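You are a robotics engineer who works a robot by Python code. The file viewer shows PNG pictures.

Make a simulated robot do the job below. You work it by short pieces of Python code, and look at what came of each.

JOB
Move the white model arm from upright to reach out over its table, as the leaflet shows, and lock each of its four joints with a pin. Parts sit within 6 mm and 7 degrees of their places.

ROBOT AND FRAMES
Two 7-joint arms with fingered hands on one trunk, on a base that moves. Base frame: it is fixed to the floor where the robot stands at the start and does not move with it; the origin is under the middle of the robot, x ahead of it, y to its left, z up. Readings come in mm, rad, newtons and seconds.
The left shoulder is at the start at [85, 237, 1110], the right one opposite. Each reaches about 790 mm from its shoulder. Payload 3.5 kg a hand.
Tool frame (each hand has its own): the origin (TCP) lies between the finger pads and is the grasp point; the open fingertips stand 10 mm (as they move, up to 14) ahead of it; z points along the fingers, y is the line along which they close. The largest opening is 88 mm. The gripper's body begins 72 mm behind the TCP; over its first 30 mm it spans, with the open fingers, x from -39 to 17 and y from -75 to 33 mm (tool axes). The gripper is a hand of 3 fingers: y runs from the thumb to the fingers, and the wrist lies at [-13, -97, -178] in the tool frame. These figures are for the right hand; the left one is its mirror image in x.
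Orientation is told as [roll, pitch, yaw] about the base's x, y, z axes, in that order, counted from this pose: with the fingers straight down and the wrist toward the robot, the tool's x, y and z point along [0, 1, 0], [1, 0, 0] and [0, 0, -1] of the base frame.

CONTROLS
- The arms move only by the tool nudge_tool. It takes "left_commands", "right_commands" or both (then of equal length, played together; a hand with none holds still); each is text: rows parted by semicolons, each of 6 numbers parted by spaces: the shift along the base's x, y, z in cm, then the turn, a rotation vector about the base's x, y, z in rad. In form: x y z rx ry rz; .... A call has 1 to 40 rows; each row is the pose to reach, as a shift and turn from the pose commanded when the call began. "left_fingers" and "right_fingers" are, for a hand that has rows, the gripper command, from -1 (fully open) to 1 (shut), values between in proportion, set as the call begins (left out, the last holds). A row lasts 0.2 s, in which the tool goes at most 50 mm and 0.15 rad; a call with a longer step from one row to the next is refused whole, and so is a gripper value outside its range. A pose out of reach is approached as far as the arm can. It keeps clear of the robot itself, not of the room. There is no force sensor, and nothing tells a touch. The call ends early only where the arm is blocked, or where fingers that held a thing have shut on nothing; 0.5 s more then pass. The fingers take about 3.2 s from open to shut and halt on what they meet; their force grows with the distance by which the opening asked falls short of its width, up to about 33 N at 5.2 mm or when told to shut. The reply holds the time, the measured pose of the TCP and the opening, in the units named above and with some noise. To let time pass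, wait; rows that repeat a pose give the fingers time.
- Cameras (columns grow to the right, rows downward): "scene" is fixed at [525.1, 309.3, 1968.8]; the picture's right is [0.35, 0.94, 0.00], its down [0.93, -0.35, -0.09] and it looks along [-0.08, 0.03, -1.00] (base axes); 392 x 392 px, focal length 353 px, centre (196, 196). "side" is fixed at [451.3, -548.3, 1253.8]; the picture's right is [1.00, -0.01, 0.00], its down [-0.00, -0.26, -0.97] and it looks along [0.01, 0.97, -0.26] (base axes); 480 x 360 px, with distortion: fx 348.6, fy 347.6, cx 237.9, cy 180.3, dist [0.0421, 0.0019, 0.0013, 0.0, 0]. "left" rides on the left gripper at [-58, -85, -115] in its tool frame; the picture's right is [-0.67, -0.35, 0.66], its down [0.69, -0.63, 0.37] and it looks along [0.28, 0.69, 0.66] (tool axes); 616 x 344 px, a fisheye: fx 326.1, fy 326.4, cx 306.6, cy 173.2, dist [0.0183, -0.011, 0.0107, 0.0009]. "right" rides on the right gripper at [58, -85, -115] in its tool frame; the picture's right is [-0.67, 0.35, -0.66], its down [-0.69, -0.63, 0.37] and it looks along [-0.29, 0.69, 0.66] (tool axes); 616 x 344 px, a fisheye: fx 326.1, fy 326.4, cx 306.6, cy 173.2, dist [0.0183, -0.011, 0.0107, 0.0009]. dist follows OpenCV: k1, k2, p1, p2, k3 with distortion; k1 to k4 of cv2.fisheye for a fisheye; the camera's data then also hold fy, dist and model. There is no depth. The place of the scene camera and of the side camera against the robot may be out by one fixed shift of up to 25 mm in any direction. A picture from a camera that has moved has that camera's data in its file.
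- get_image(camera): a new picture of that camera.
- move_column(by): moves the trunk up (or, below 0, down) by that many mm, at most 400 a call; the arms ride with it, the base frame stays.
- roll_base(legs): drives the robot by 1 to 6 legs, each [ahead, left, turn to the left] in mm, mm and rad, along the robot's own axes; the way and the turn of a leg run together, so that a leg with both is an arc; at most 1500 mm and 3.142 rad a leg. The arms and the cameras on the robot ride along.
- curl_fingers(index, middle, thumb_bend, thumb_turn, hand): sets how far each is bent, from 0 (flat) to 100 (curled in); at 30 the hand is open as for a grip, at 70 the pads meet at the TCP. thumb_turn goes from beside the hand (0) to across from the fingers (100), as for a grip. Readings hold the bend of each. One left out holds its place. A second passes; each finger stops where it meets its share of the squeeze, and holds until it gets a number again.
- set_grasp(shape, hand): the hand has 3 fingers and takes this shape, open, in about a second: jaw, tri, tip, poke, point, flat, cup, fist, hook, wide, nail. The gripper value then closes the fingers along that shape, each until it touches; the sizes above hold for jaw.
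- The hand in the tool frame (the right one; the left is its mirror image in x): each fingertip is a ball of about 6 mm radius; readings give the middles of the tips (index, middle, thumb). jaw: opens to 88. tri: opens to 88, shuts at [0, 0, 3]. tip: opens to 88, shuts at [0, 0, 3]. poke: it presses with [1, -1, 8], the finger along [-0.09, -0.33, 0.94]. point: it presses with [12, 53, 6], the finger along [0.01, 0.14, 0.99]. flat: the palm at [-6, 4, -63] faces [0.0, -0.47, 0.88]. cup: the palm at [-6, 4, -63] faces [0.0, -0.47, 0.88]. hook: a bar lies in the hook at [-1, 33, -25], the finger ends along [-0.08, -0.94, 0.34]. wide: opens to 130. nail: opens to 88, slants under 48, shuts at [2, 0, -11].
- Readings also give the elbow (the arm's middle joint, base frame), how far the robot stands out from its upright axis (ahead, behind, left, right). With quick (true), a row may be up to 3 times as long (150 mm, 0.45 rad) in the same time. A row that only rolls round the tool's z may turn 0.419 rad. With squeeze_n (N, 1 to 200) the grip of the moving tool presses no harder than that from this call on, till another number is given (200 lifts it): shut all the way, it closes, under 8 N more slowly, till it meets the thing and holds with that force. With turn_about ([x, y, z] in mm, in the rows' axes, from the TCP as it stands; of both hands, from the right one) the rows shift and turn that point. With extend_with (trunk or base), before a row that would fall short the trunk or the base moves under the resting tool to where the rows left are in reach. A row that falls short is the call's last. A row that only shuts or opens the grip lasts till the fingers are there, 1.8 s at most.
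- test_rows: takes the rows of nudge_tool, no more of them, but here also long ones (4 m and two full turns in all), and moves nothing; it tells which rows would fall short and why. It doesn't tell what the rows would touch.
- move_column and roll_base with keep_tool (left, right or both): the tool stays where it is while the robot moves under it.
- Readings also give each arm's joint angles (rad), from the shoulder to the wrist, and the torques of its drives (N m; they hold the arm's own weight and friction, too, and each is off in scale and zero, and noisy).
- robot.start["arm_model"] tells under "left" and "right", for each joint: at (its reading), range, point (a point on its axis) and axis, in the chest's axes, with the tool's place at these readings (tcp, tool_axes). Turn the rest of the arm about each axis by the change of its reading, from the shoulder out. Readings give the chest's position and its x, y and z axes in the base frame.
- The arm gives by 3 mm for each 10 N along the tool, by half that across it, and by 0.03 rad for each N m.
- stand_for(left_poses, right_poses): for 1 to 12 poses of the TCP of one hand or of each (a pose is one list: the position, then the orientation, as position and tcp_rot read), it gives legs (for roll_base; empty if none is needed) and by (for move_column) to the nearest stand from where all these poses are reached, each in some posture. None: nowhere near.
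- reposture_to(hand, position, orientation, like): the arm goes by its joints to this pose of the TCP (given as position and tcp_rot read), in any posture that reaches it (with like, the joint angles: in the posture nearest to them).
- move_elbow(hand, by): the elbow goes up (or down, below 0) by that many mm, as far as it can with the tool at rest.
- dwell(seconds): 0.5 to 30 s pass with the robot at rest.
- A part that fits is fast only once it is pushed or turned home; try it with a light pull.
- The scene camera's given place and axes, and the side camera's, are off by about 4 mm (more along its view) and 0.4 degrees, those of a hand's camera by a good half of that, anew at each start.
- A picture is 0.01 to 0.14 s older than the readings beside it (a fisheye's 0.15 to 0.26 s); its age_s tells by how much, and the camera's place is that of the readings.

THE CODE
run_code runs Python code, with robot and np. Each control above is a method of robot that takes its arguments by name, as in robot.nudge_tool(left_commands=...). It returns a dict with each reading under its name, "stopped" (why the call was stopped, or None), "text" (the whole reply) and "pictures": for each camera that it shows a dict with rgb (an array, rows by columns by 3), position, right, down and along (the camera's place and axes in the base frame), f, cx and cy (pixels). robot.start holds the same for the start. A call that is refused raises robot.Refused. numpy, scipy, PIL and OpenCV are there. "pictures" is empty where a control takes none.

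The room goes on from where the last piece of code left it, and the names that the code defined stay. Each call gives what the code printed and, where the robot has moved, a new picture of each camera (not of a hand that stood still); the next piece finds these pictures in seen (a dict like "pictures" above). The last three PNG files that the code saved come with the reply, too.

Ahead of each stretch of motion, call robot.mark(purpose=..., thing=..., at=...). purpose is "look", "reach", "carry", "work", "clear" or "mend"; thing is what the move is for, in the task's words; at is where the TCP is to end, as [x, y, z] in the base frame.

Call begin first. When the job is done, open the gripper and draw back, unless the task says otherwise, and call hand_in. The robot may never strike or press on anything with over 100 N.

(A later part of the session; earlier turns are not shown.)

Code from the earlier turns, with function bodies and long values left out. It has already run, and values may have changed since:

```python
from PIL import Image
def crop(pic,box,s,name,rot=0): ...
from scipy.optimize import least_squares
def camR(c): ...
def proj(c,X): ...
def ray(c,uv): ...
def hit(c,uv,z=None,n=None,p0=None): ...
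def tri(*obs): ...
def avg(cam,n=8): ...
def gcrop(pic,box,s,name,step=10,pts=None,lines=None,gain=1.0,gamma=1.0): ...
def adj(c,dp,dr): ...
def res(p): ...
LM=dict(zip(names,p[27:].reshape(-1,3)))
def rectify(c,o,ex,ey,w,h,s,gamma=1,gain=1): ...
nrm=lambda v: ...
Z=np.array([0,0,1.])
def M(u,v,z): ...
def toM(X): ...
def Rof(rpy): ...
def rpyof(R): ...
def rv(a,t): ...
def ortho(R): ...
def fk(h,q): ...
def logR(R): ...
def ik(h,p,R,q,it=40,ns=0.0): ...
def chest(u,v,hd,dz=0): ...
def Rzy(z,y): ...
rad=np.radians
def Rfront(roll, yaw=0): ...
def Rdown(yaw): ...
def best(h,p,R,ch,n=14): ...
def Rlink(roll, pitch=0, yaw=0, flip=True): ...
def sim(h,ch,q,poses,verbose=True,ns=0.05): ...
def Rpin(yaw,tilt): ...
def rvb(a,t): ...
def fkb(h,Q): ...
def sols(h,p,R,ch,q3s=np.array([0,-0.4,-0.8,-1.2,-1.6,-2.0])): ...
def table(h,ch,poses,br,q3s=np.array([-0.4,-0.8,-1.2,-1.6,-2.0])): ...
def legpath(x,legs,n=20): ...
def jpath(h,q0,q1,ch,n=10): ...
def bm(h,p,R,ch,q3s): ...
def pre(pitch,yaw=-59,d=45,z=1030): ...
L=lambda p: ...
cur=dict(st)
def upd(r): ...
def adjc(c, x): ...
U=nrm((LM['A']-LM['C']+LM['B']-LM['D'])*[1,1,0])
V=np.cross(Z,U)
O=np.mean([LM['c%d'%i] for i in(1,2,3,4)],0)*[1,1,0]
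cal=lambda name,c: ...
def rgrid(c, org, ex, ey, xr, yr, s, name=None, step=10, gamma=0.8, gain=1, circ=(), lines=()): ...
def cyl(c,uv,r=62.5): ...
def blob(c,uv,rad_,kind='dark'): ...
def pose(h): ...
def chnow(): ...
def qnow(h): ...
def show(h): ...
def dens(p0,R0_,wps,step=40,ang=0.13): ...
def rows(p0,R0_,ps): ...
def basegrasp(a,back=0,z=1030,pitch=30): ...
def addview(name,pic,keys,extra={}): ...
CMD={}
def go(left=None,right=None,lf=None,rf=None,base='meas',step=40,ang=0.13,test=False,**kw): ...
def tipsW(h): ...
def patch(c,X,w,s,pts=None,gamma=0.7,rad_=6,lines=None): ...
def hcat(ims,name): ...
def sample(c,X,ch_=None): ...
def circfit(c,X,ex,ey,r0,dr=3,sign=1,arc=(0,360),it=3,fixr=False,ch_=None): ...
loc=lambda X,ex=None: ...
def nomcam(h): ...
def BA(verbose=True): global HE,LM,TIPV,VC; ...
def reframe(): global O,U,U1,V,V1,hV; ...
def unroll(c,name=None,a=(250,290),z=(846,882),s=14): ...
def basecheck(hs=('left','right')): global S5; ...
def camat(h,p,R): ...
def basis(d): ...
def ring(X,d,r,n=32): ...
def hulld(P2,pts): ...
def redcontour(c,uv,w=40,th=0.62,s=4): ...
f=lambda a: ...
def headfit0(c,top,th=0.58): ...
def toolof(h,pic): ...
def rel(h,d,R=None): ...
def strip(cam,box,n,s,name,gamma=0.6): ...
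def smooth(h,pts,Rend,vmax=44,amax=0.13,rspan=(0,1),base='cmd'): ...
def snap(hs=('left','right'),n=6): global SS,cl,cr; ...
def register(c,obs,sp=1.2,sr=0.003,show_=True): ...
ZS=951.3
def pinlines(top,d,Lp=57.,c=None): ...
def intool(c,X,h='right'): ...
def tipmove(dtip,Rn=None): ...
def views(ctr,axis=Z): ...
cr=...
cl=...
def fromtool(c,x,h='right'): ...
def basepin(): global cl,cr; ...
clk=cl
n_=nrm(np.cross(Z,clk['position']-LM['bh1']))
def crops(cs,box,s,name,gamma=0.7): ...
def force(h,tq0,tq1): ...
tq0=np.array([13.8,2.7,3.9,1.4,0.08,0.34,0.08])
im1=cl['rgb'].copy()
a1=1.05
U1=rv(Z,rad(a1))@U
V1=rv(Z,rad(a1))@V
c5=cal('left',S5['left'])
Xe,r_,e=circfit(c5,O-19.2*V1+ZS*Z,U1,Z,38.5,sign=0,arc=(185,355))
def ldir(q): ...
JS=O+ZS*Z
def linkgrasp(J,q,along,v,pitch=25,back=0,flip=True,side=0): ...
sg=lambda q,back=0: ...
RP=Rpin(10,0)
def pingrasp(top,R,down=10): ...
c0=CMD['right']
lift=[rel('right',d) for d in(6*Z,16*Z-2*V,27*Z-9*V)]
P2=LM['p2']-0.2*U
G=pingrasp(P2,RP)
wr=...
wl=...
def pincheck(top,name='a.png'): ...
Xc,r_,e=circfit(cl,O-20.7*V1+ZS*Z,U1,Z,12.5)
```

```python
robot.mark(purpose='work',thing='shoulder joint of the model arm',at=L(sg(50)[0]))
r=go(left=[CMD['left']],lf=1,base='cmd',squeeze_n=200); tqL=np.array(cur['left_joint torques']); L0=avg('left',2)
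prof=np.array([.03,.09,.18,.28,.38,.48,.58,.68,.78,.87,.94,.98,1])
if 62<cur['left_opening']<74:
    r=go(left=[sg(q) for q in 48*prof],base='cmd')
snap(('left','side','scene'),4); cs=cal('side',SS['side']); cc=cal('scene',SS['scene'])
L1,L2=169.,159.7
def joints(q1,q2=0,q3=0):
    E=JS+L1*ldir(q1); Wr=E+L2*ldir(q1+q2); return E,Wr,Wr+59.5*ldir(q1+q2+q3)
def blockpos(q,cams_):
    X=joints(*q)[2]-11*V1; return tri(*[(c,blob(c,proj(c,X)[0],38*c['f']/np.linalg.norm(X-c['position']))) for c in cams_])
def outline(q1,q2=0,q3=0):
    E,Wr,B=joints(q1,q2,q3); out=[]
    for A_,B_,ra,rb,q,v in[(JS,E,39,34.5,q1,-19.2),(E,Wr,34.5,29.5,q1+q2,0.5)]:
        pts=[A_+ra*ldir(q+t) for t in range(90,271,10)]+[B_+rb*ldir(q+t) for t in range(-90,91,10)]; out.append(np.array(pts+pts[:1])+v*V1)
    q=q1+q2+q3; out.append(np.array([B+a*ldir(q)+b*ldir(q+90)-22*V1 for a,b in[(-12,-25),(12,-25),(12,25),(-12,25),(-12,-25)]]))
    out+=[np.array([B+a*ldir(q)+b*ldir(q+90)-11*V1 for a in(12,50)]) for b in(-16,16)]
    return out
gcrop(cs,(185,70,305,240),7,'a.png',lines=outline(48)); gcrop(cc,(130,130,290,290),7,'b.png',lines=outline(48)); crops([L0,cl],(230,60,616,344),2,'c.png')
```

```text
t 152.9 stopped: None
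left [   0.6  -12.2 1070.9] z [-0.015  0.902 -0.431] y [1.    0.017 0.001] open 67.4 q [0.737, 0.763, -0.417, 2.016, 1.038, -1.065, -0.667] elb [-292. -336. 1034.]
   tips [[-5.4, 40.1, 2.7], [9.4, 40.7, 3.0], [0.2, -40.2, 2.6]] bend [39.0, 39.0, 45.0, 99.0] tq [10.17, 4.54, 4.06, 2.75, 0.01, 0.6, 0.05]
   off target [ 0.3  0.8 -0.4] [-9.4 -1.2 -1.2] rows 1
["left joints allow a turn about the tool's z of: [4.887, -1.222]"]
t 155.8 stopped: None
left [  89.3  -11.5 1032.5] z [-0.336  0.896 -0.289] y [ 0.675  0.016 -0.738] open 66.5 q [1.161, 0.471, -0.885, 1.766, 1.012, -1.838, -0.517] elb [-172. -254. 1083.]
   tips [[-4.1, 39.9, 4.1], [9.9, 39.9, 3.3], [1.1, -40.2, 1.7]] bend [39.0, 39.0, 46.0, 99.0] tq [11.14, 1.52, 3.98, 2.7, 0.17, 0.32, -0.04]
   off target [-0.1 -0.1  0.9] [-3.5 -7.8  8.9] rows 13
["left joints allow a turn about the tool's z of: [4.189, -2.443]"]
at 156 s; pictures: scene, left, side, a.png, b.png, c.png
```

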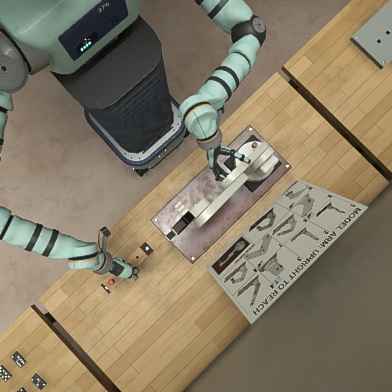

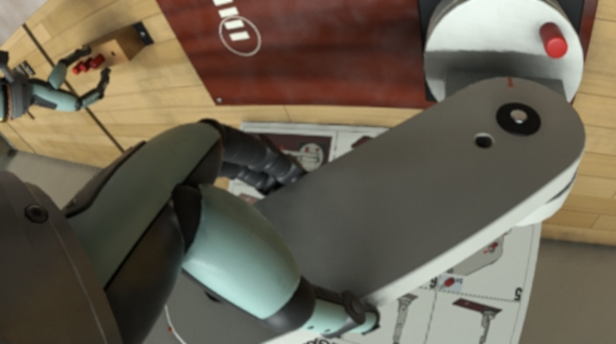

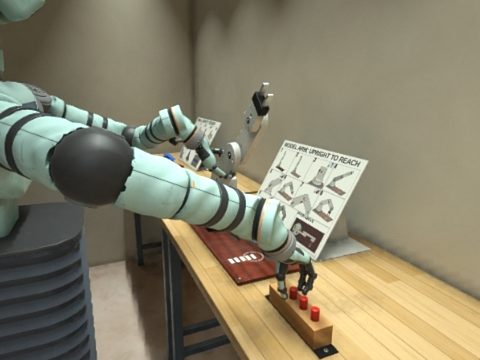

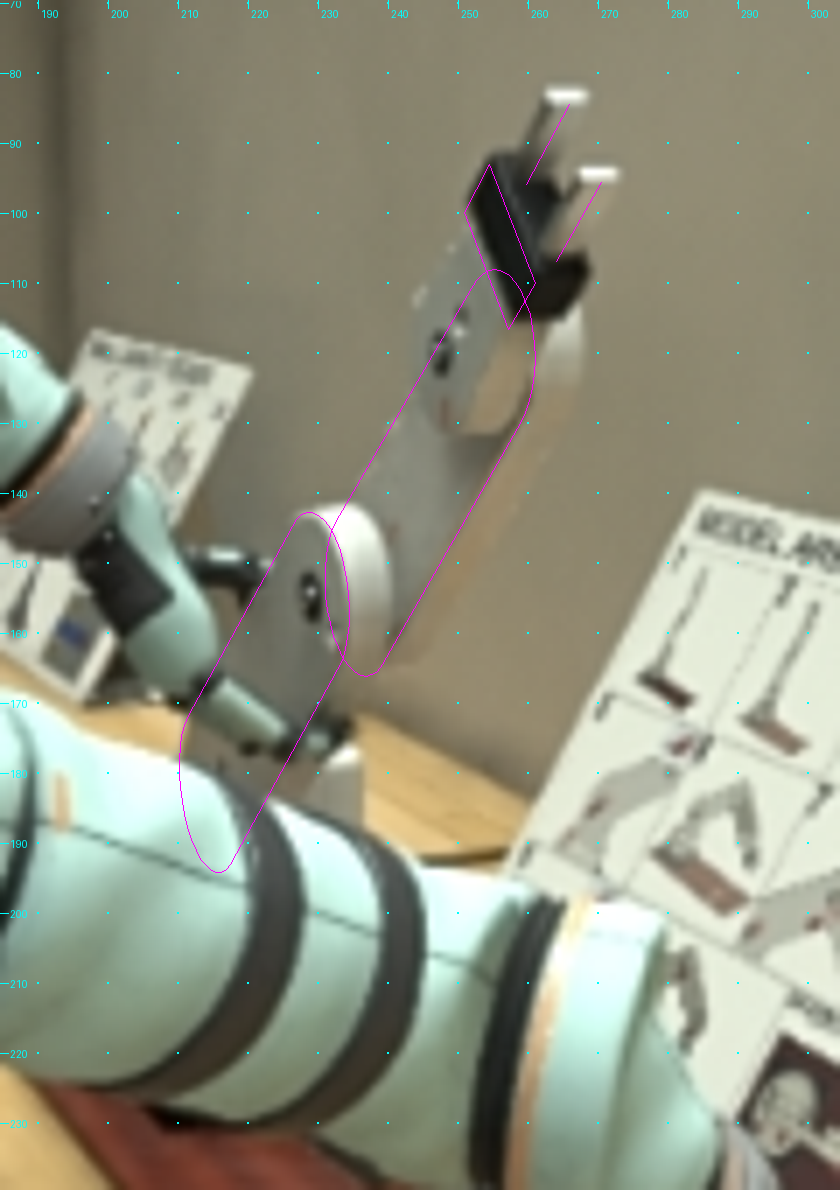

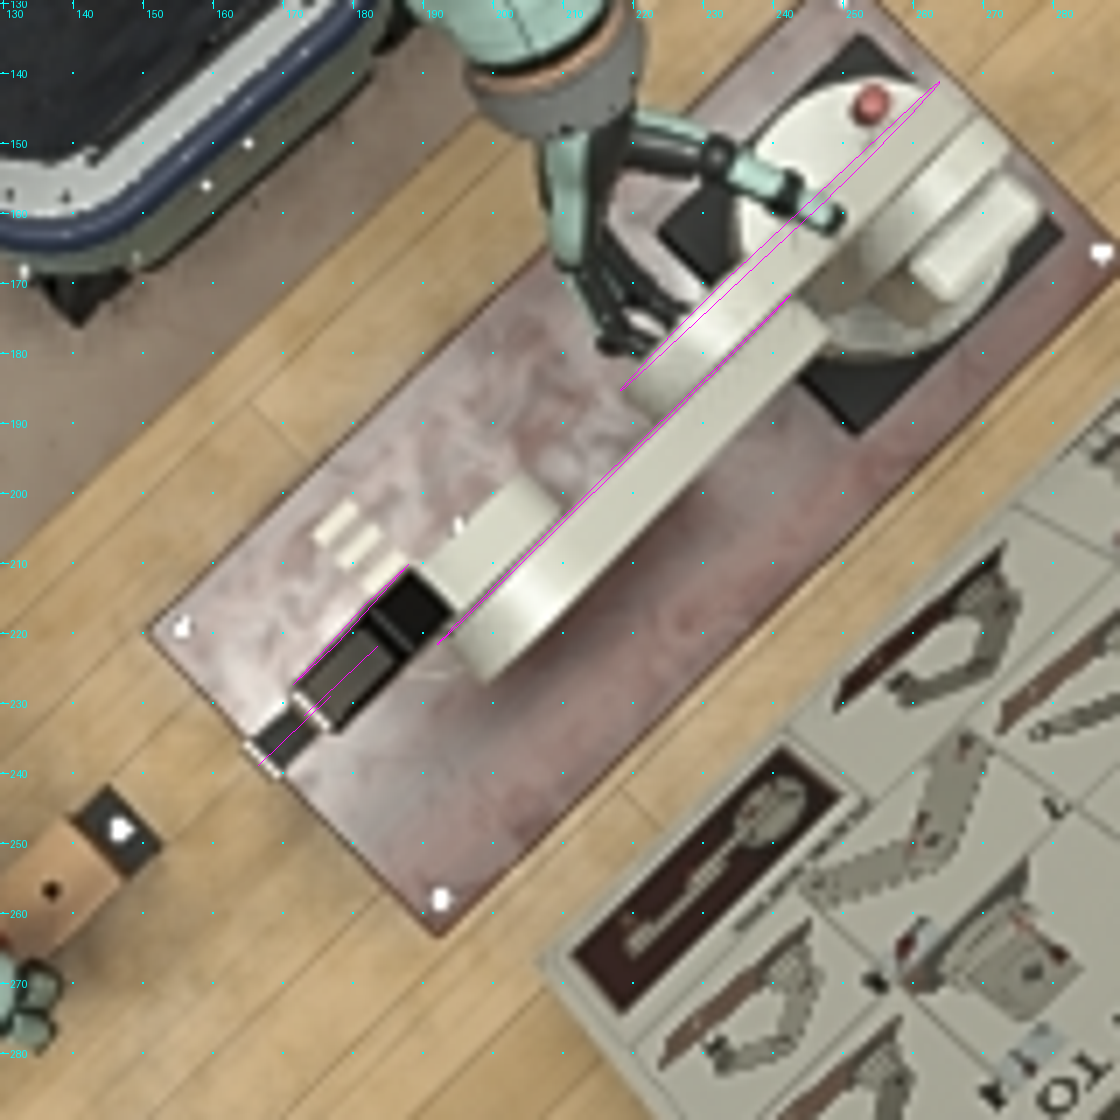

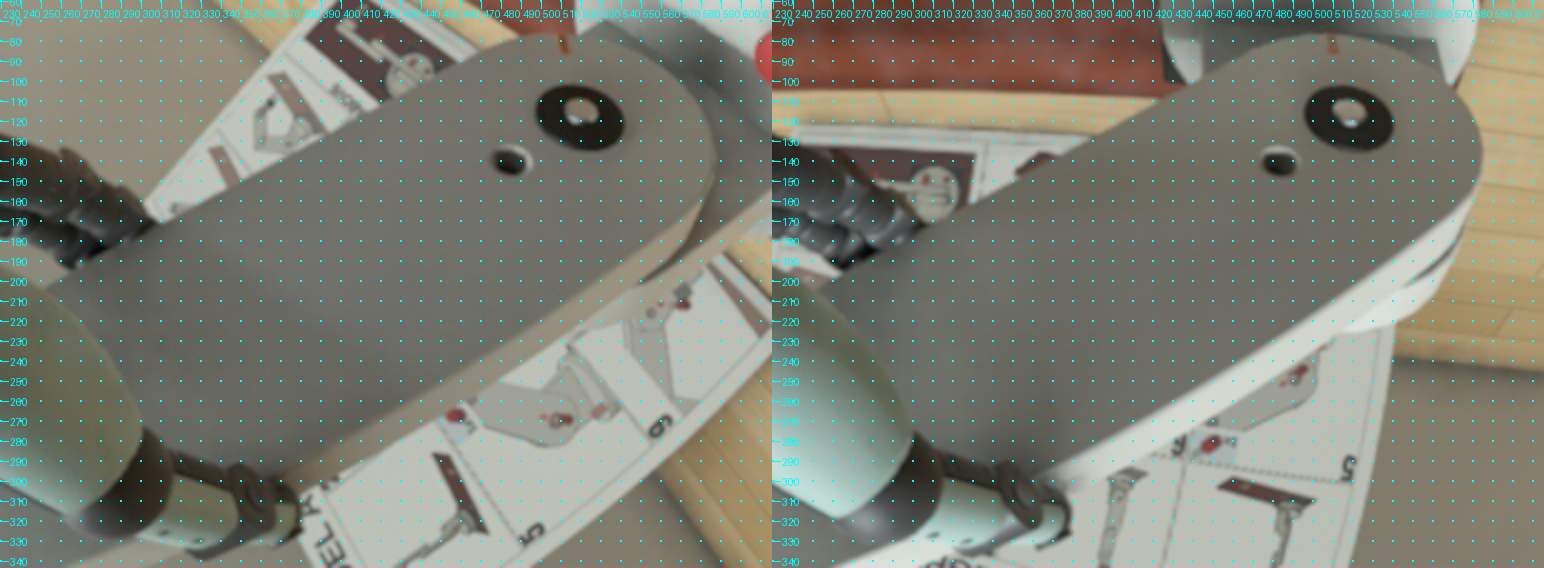

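```python
qS=50.5
r=go(left=[sg(49.6),sg(qS)],base='cmd')
robot.mark(purpose='reach',thing='second pin',at=L(CMD['right'][0]))
r=go(right=[CMD['right']],rf=1,base='cmd',squeeze_n=10); show('left')
strip('right',(245,185,345,285),5,5,'a.png')
snap(('left','side','scene'),4); cs=cal('side',SS['side']); cc=cal('scene',SS['scene'])
def tipsfit(q0,free):
    ob=[]
    for b in(-16,16):
        f=lambda q,b=b: joints(*q)[2]+50*ldir(sum(q))+(b-1.6)*ldir(sum(q)+90)-12*V1
        ob.append((f,blob(cs,proj(cs,f(q0))[0],4.5,'bright')))
    def qq(x): q=list(q0); q[free]=x[0]; return q
    s=least_squares(lambda x:np.concatenate([proj(cs,f(qq(x))+x[1]*V1)[0]-u for f,u in ob]),[q0[free],0]); print('side fit',s.x,s.fun.round(2))
tipsfit((50,0,0),0)
cl=register(cl,[(LM['ring'],blob(cl,proj(cl,LM['ring'])[0],5,'bright')),(LM['B'],blob(cl,proj(cl,LM['B'])[0],4,'bright')),(LM['H1'],blob(cl,proj(cl,LM['H1'])[0],3,'bright')),(JS-20.7*V1,proj(cl,circfit(cl,JS-20.7*V1,U1,Z,12.8)[0])[0])])
rgrid(cl,O-19.2*V1,U1,Z,(-45,55),(900,1000),10,'b.png',gamma=0.6,step=5,circ=[(26.4*np.sin(rad(50.2)),ZS+26.4*np.cos(rad(50.2)),5.6)])
HS=JS+26.4*ldir(50.2)-19.2*V1; print(toM(HS))
```

```text
t 156.5 stopped: None
left [  93.1  -10.8 1028.1] z [-0.352  0.895 -0.272] y [ 0.637  0.016 -0.771] open 66.4 q [1.176, 0.449, -0.908, 1.737, 1.016, -1.871, -0.517] elb [-166. -252. 1086.]
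   tips [[-4.1, 39.9, 4.1], [9.9, 39.9, 3.3], [0.3, -40.7, 1.6]] bend [39.0, 39.0, 47.0, 99.0] tq [13.18, 0.8, 4.9, 2.52, -0.23, 0.3, -0.13]
   off target [0.3 0.5 0.5] [-3.4 -1.5 11. ] rows 2
["left joints allow a turn about the tool's z of: [4.014, -2.443]"]
t 158.4 stopped: None
right [512.5 -41.3 856.2] z [ 0.003 -0.002 -1.   ] y [-0.172  0.985 -0.002] open 11.0 q [1.04, 1.271, -1.337, 1.447, 1.438, -0.571, 0.527] elb [ 606. -388. 1167.]
   tips [[5.8, 12.4, 3.1], [-9.0, 9.0, 2.6], [-0.2, -10.5, 2.6]] bend [65.0, 68.0, 65.0, 100.0] tq [10.55, 7.77, 5.07, 0.33, 0.08, 0.34, 0.06]
   off target [ 1.7 -0.7 -0.5] [-1.5 -3.3 -1.2] rows 1
["right joints allow a turn about the tool's z of: [0.0, 0.0]"]
left [  93.3  -10.8 1027.7] z [-0.352  0.895 -0.272] y [ 0.637  0.016 -0.771] open 66.4 q [1.176, 0.447, -0.909, 1.735, 1.014, -1.871, -0.517] elb [-166. -252. 1086.]
   tips [[-4.1, 39.9, 4.1], [9.9, 39.9, 3.3], [0.3, -40.7, 1.6]] bend [39.0, 39.0, 46.0, 99.0] tq [12.71, 1.0, 4.69, 2.77, -0.14, 0.33, -0.02]
side fit [50.4063  0.3383] [-0.2  -0.09  0.2   0.09]
reg [-0.   0.8  0.3] [ 1.1 -0.  -1.2] [[0.2, -0.3], [0.6, 0.3], [-0.7, -0.1], [-0.1, 0.0]]
[ 20.6 -18.8 968.2]
at 158 s; pictures: scene, right, left, side, a.png, b.png
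```

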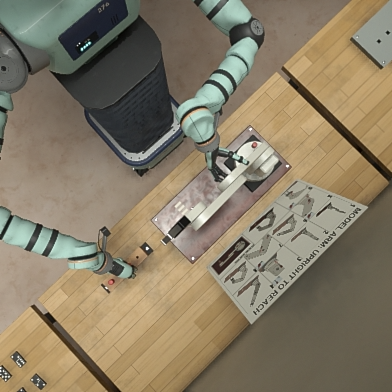

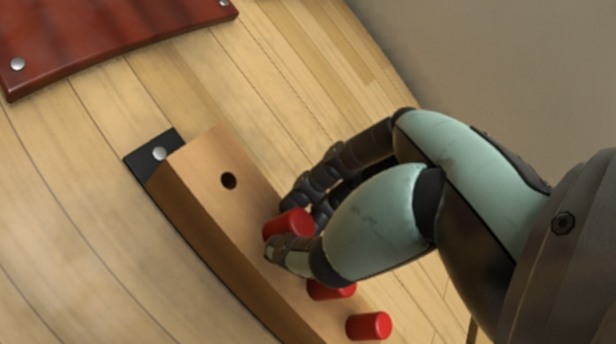

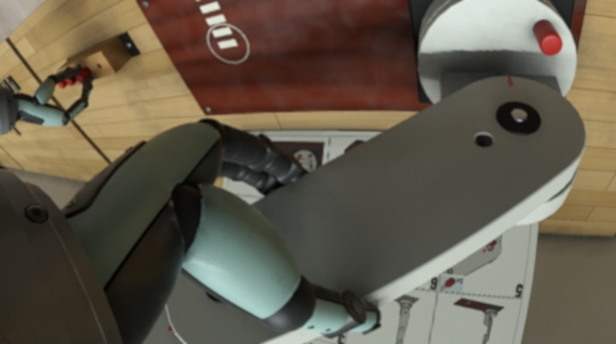

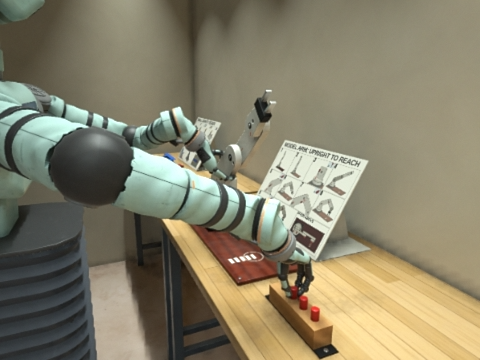

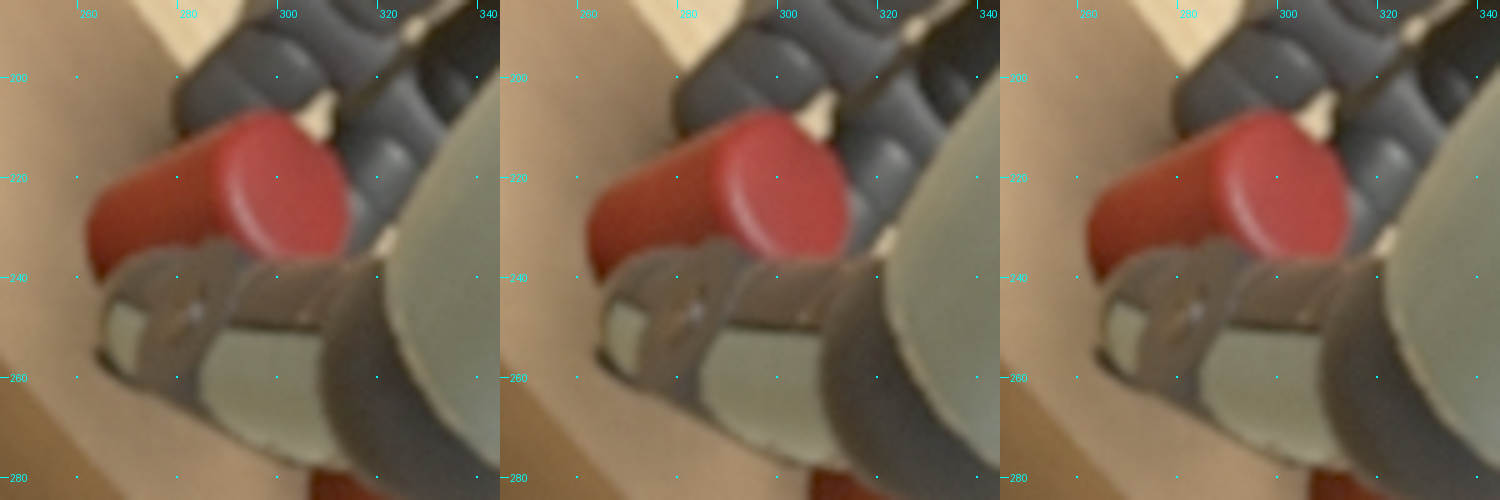

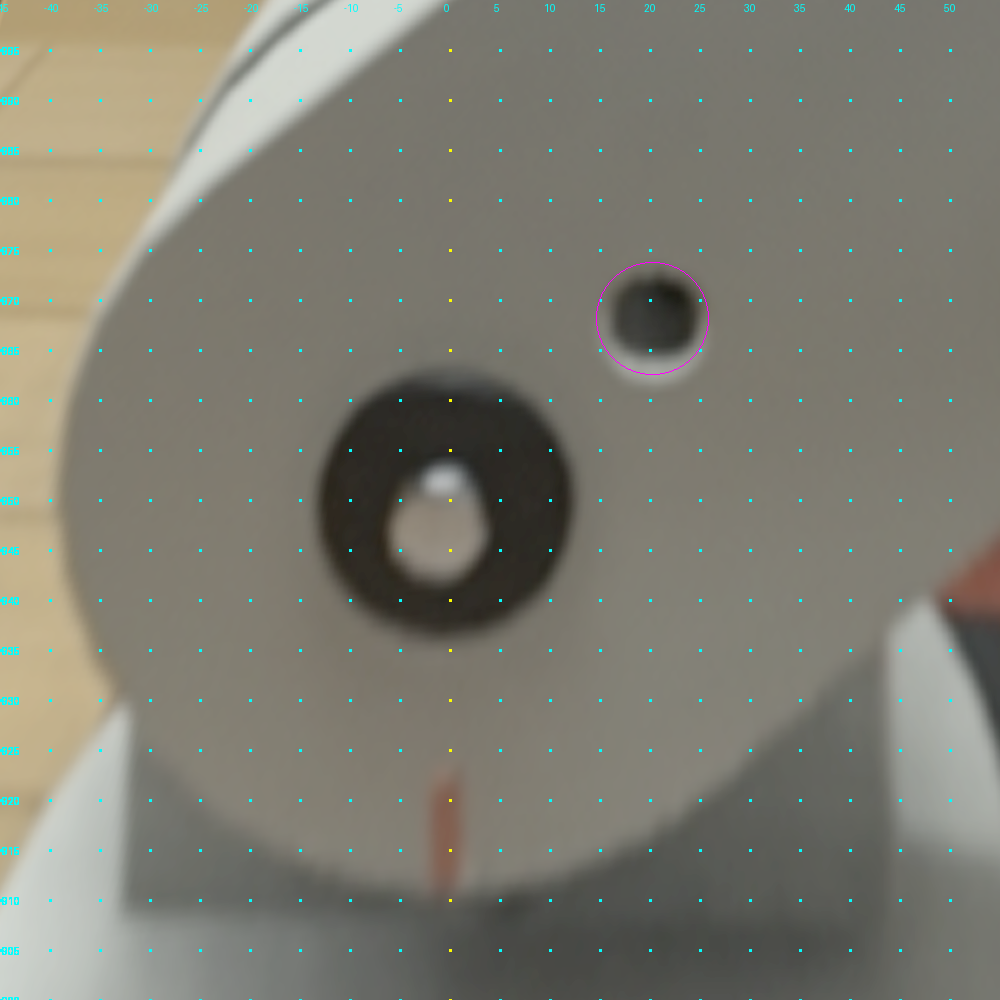

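```python
RS=Rfront(15,a1); TIP=np.array([0,-1,48.])
def carry(hole,Rn,via,stand=12,rspan=(0.02,0.85)):
    c0=CMD['right']; lift=[rel('right',d*Z) for d in(3,10,20,31,43)]; CMD['right']=lift[-1]
    w=lift+smooth('right',via+[hole-stand*V1-Rn@TIP],Rn,rspan=rspan); CMD['right']=c0; return w
wr=carry(HS,RS,[M(480,-60,925),M(250,-125,935),M(70,-115,945)])
go(right=wr+[(HS+36*V1-RS@TIP,RS)],base='cmd',ang=0.15,test=True)
sim('right',chnow(),qnow('right'),[(str(i),w[0],w[1]) for i,w in enumerate(wr)][4:],ns=0.01)
```

```text
26 rows: every row is in reach
right fingertips at the last pose, as now bent (base frame): [[388.0, 543.0, 967.0], [391.0, 537.0, 980.0], [397.0, 521.0, 966.0]]
4        mg 1.00 err 0.0 [ 1.1   1.33 -1.32  1.51  1.51 -0.66  0.54] elb [ 613. -391. 1184.] wr [ 540. -134. 1078.]
5        mg 0.92 err 0.0 [ 1.12  1.36 -1.32  1.59  1.45 -0.68  0.63] elb [ 617. -396. 1191.] wr [ 530. -143. 1088.]
6        mg 0.76 err 0.0 [ 1.11  1.41 -1.31  1.75  1.23 -0.69  0.81] elb [ 623. -407. 1199.] wr [ 505. -166. 1097.]
7        mg 0.61 err 0.0 [ 1.06  1.42 -1.27  1.9   0.94 -0.73  1.03] elb [ 626. -413. 1194.] wr [ 474. -192. 1090.]
8        mg 0.49 err 0.0 [ 0.99  1.4  -1.23  2.03  0.71 -0.82  1.18] elb [ 626. -416. 1182.] wr [ 445. -216. 1082.]
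9        mg 0.39 err 0.0 [ 0.93  1.36 -1.19  2.12  0.52 -0.92  1.27] elb [ 625. -415. 1166.] wr [ 419. -239. 1071.]
10       mg 0.32 err 0.0 [ 0.88  1.31 -1.18  2.19  0.37 -1.02  1.32] elb [ 621. -412. 1148.] wr [ 394. -259. 1060.]
11       mg 0.28 err 0.0 [ 0.84  1.24 -1.19  2.23  0.23 -1.11  1.32] elb [ 614. -407. 1128.] wr [ 371. -276. 1047.]
12       mg 0.26 err 0.0 [ 0.81  1.17 -1.21  2.26  0.1  -1.19  1.31] elb [ 604. -401. 1108.] wr [ 350. -290. 1033.]
13       mg 0.25 err 0.0 [ 0.8   1.1  -1.24  2.26 -0.03 -1.24  1.27] elb [ 593. -395. 1089.] wr [ 330. -302. 1019.]
14       mg 0.27 err 0.0 [ 0.79  1.03 -1.29  2.24 -0.15 -1.26  1.23] elb [ 580. -388. 1073.] wr [ 312. -310. 1005.]
15       mg 0.30 err 0.0 [ 0.8   0.96 -1.33  2.21 -0.27 -1.27  1.18] elb [ 566. -379. 1060.] wr [ 295. -314.  991.]
16       mg 0.35 err 0.0 [ 0.82  0.89 -1.38  2.17 -0.38 -1.27  1.14] elb [ 551. -369. 1049.] wr [ 278. -315.  978.]
17       mg 0.41 err 0.0 [ 0.85  0.82 -1.43  2.11 -0.48 -1.26  1.1 ] elb [ 533. -358. 1041.] wr [ 259. -314.  965.]
18       mg 0.48 err 0.0 [ 0.88  0.74 -1.48  2.04 -0.57 -1.25  1.07] elb [ 512. -345. 1035.] wr [ 239. -311.  952.]
19       mg 0.56 err 0.0 [ 0.93  0.66 -1.53  1.96 -0.65 -1.24  1.03] elb [ 488. -331. 1031.] wr [ 217. -305.  942.]
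20       mg 0.66 err 0.0 [ 0.98  0.57 -1.57  1.86 -0.71 -1.22  1.  ] elb [ 460. -316. 1030.] wr [ 190. -296.  933.]
21       mg 0.70 err 0.0 [ 1.02  0.46 -1.56  1.76 -0.68 -1.2   0.96] elb [ 425. -304. 1029.] wr [ 154. -285.  937.]
22       mg 0.80 err 0.0 [ 1.07  0.4  -1.53  1.68 -0.64 -1.16  0.95] elb [ 404. -294. 1036.] wr [ 132. -266.  949.]
23       mg 0.77 err 0.0 [ 1.1   0.37 -1.52  1.64 -0.62 -1.14  0.94] elb [ 393. -288. 1041.] wr [ 121. -255.  956.]
at 158 s; pictures: scene, side
```

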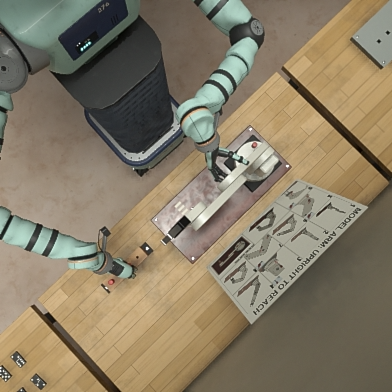

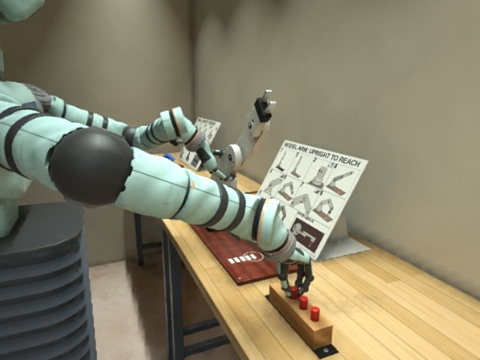

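```python
robot.mark(purpose='carry',thing='second pin, to the shoulder joint',at=L(HS+35*V1-RS@TIP))
r=go(right=wr,base='cmd',ang=0.15); clk=cl
snap(); cl=dict(clk,rgb=cl['rgb'])
X=np.array([fromtool(cr,TIP),HS]); gcrop(cr,(190,180,340,310),8,'a.png',pts=X,gamma=0.7); gcrop(cl,(410,30,560,170),8,'b.png',pts=X,gamma=0.7)
```

```text
t 164.2 stopped: None
right [ 20.  -78.2 968.1] z [-0.012  1.    -0.004] y [-0.965 -0.011  0.263] open 10.4 q [1.087, 0.374, -1.501, 1.656, -0.625, -1.141, 0.93] elb [ 391. -289. 1038.]
   tips [[5.8, 12.4, 3.1], [-9.9, 7.5, 3.0], [-0.2, -10.5, 2.6]] bend [65.0, 68.0, 65.0, 100.0] tq [10.44, 1.46, 4.67, 2.99, -0.39, -0.34, 0.06]
   off target [-0.7  0.6 -0.4] [-3.7  4.1 -5.8] rows 24
["right joints allow a turn about the tool's z of: [1.396, -1.396]"]
at 164 s; pictures: scene, right, side, a.png, b.png
```

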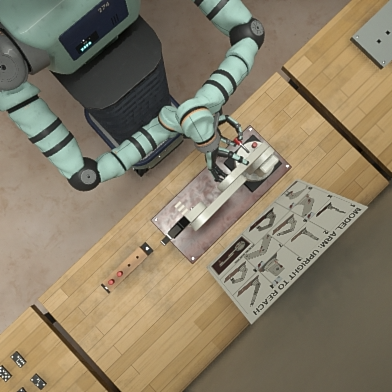

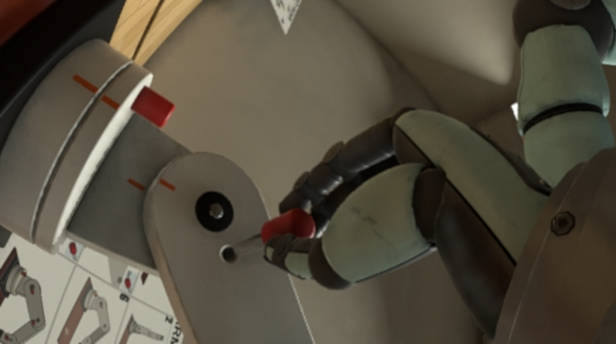

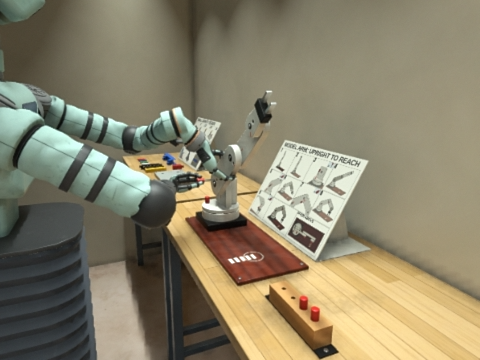

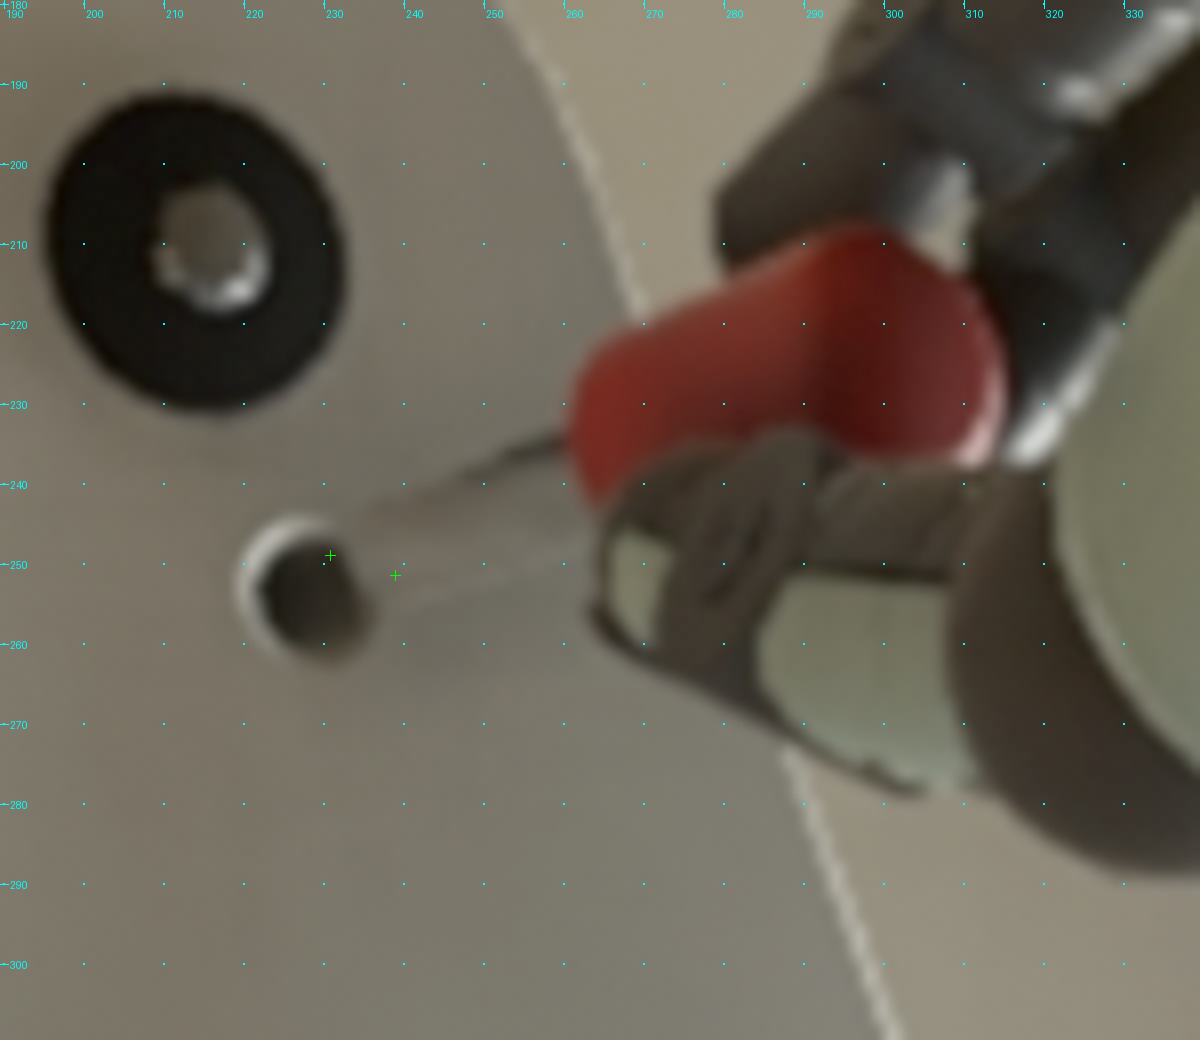

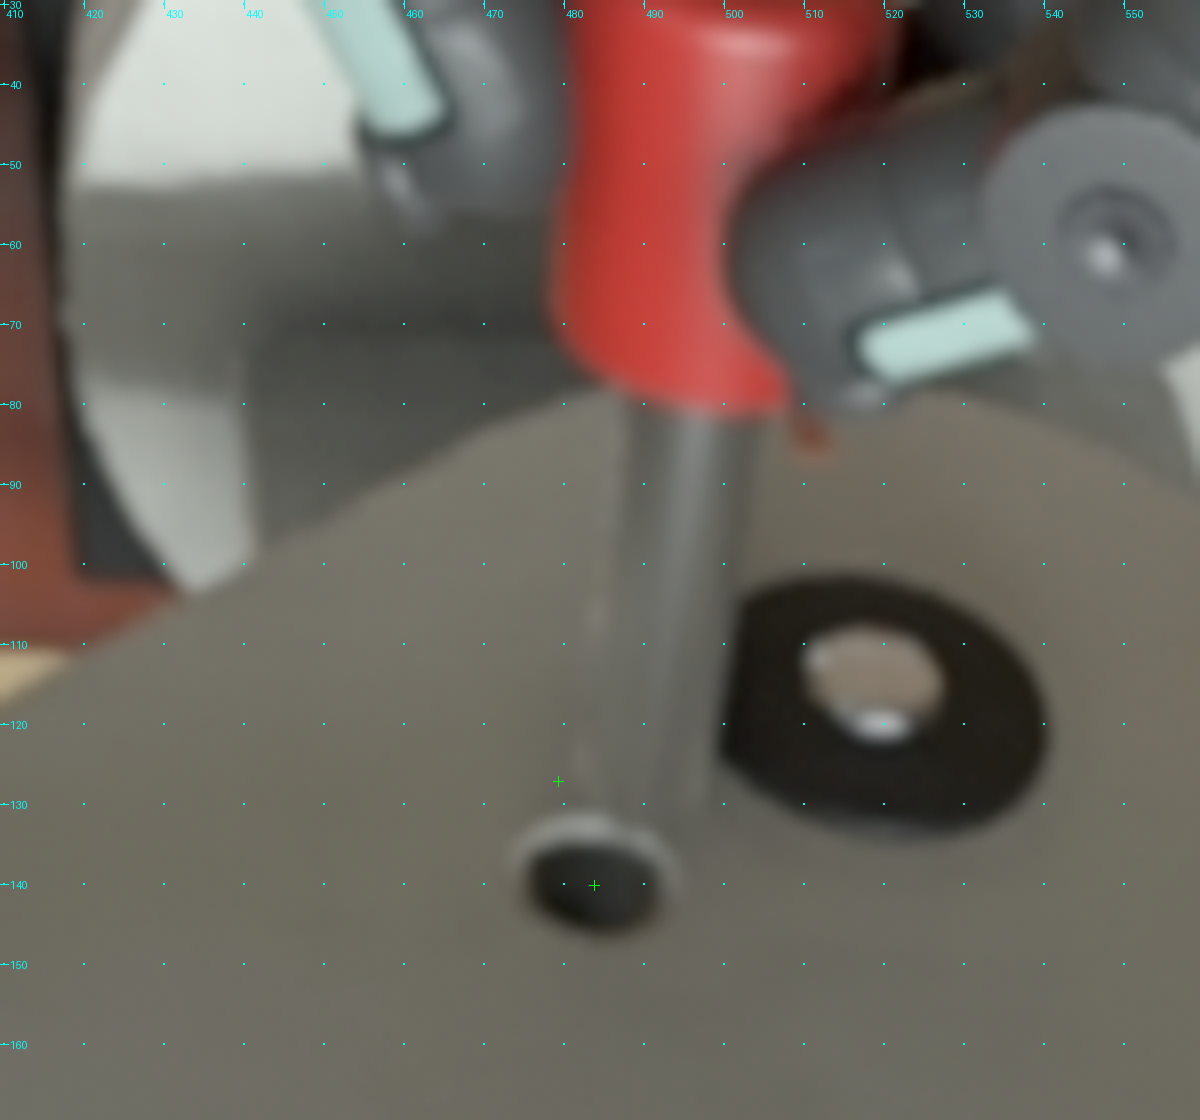

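```python
def enh(I,lo=2,hi=90):
    a=np.array(I).astype(float); l,h=np.percentile(a[a.shape[0]//2:,a.shape[1]//4:-a.shape[1]//4],[lo,hi]); return Image.fromarray(np.clip((a-l)/(h-l)*200+10,0,255).astype(np.uint8))
def hviews(H,name='a.png',top=75,cams_=None):
    global NV
    ims=[]; NV=[]
    for c in cams_ or (cl,cr):
        n=nrm(np.cross(-V1,c['position']-H)); NV.append(n); print('right of picture',toM(O+1000*n)/1000,'angle to axis',np.degrees(np.arccos(nrm(H-c['position'])@V1)).round())
        ims.append(enh(rgrid(c,H,n,-V1,(-17,17),(-10,top),14,step=5,gamma=0.8),5,97))
    hcat(ims,name)
def lat(a,b): return np.linalg.lstsq(np.array(NV+[V1]),[a,b,0],rcond=None)[0]
cr=register(cr,[(HS,(227.8,253.3)),(JS-20.7*V1,proj(cr,circfit(cr,JS-20.7*V1,U1,Z,12.8,dr=4)[0])[0]),(LM['dm'],blob(cr,proj(cr,LM['dm'])[0],16,'red'))])
cl=register(cl,[(HS,(484,139))]); clk=cl
hviews(HS)
hcat([rgrid(cr,O+v*V1,U1,Z,(-20,20),(890,940),12,gamma=0.6,step=5) for v in(-19.2,0.5)],'b.png')
```

```text
reg [-2.2 -1.   0.6] [2.2 2.3 0.8] [[-0.2, -0.4], [0.3, 0.4], [-0.0, -0.0]]
reg [0.  0.4 0.4] [-0.5 -0.1  0.3] [[-0.0, 0.0]]
right of picture [-0.9887 -0.0181  0.149 ] angle to axis 45.0
right of picture [0.7529 0.0138 0.658 ] angle to axis 30.0
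at 164 s; pictures: a.png, b.png
```

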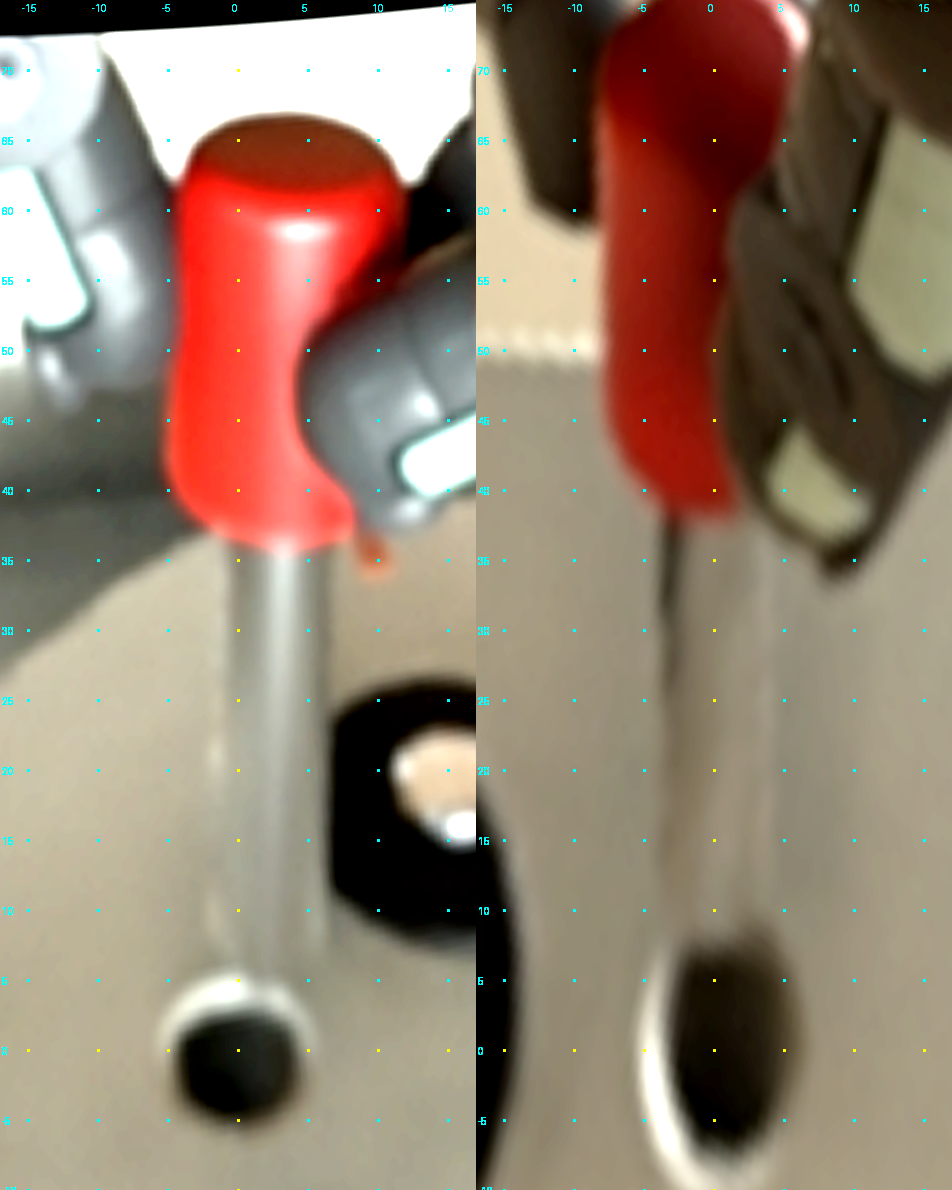

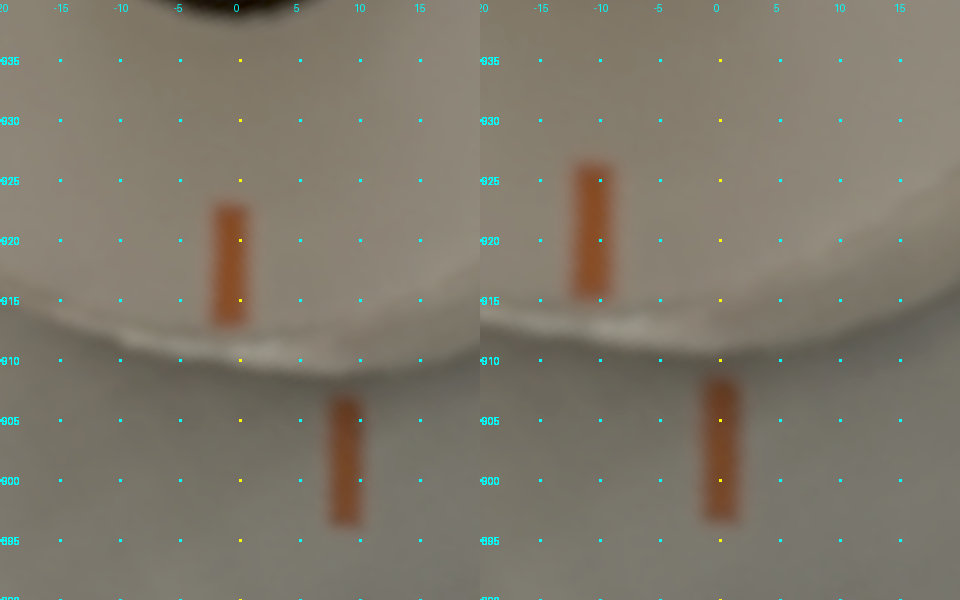

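```python
robot.mark(purpose='work',thing='second pin, into the shoulder joint',at=L(HS+35*V1-RS@TIP))
tq0=np.array(cur['right_joint torques']); dl=-lat(2.6,0.2)+(-0.2*U+0.2*Z); print(toM(O+dl))
r=go(right=[rel('right',dl*f+d*V1) for f,d in[(0.6,2),(1,4.5),(1,7.5),(1,11),(1,15),(1,19),(1,23)]],base='cmd'); print('force',force('right',tq0,cur['right_joint torques']))
def recheck(H,cap,rc):
    global cl,cr
    snap(n=4); cl=dict(clk,rgb=cl['rgb'])
    cr=register(cr,[(cap,proj(cr,circfit(cr,cap+1.5*U,U1,Z,rc,dr=4)[0])[0])]); hviews(H)
recheck(HS,JS-20.7*V1,12.8)
```

```text
[ 2.   0.  -2.6]
t 165.9 stopped: None
right [ 24.  -56.2 965.4] z [-0.012  1.    -0.004] y [-0.964 -0.011  0.265] open 10.5 q [1.122, 0.374, -1.511, 1.587, -0.648, -1.101, 0.993] elb [ 390. -287. 1047.]
   tips [[5.8, 12.4, 3.1], [-9.9, 7.5, 3.0], [-0.2, -10.5, 2.6]] bend [65.0, 69.0, 65.0, 100.0] tq [11.22, 2.46, 4.87, 2.62, -0.16, -0.44, 0.02]
   off target [ 1.7 -0.4 -0.4] [-3.8  6.1 -5.8] rows 7
["right joints allow a turn about the tool's z of: [1.396, -1.222]"]
force [ 0.2  2.  -0.3]
reg [-1.3 -1.3  1.3] [1.  2.5 0. ] [[0.1, -0.0]]
right of picture [-0.9887 -0.0181  0.149 ] angle to axis 45.0
right of picture [0.7473 0.0137 0.6643] angle to axis 34.0
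at 166 s; pictures: scene, right, side, a.png
```

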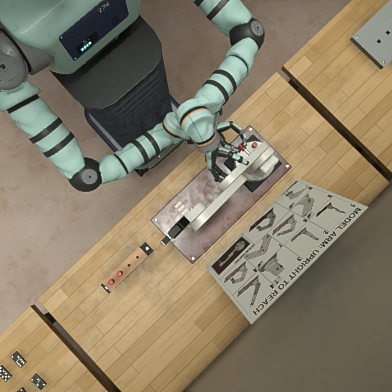

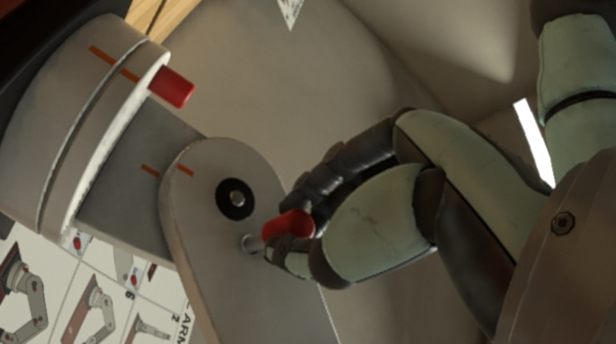

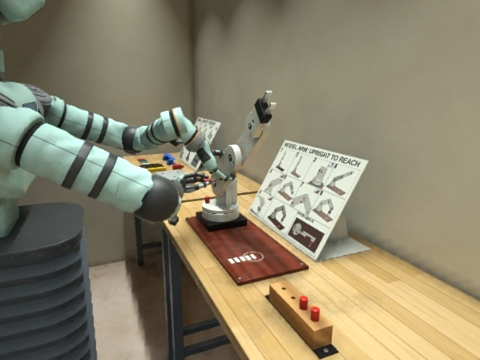

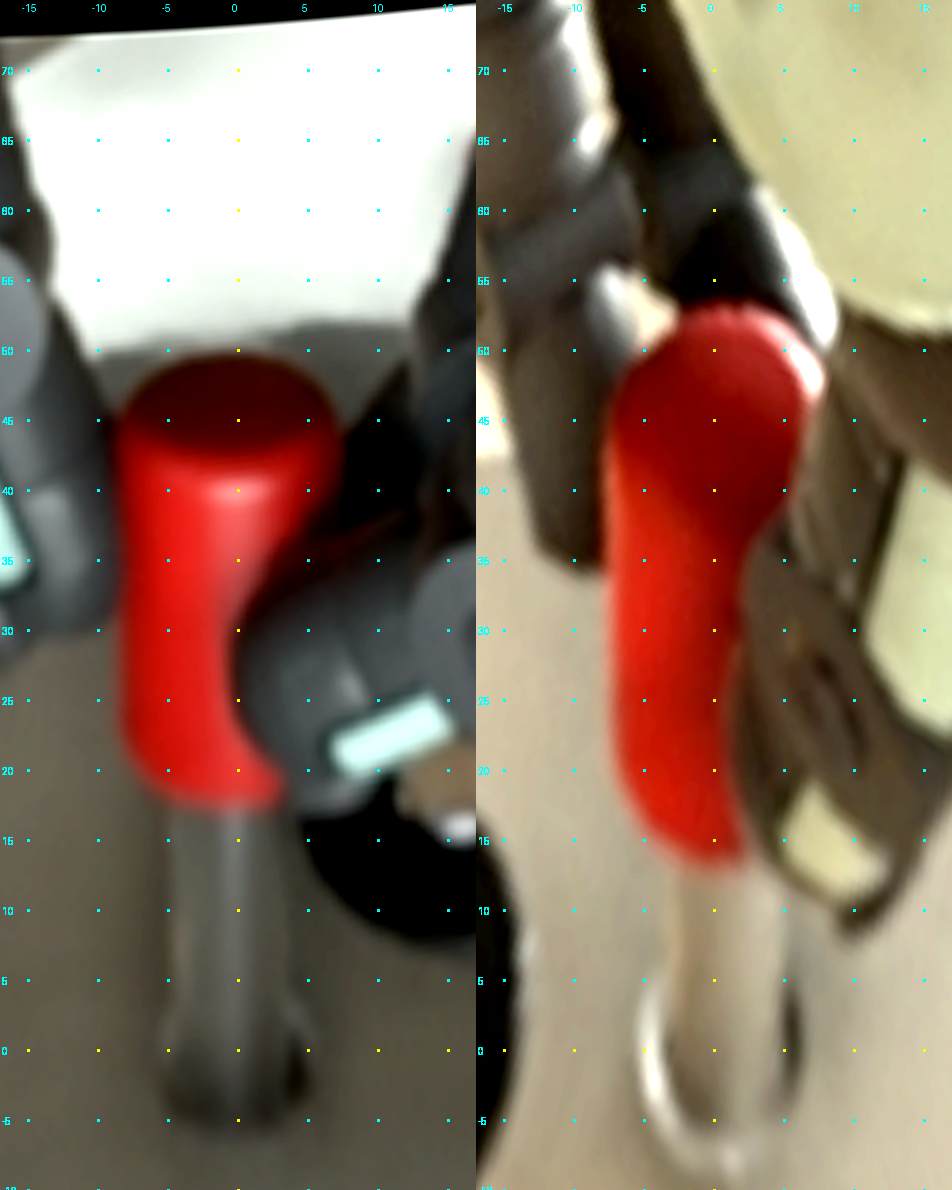

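```python
r=go(right=[rel('right',-0.8*U+d*V1) for d in(3,7,11,15,19,22,24.5,26.5)],base='cmd'); print('force',force('right',tq0,cur['right_joint torques']))
recheck(HS,JS-20.7*V1,12.8); gcrop(cr,(200,170,350,300),7,'b.png',gamma=0.7)
```

```text
t 168.0 stopped: None
right [ 23.  -32.6 968. ] z [-0.014  1.    -0.002] y [-0.964 -0.013  0.266] open 11.0 q [1.148, 0.351, -1.501, 1.487, -0.688, -1.035, 1.042] elb [ 381. -281. 1052.]
   tips [[5.9, 10.6, 2.9], [-8.8, 7.5, 2.7], [-0.2, -10.5, 2.6]] bend [66.0, 69.0, 65.0, 100.0] tq [11.84, 3.39, 5.05, 0.06, 0.24, -0.44, 0.1]
   off target [ 1.9 -3.3  2.2] [-1.8  7.2 -4.3] rows 8
["right joints allow a turn about the tool's z of: [1.396, -1.047]"]
force [-2.   9.5 -2. ]
reg [-0.3 -0.4  0.4] [0.2 0.6 0. ] [[0.0, -0.0]]
right of picture [-0.9887 -0.0181  0.149 ] angle to axis 45.0
right of picture [0.7481 0.0137 0.6635] angle to axis 39.0
at 168 s; pictures: scene, right, side, a.png, b.png
```

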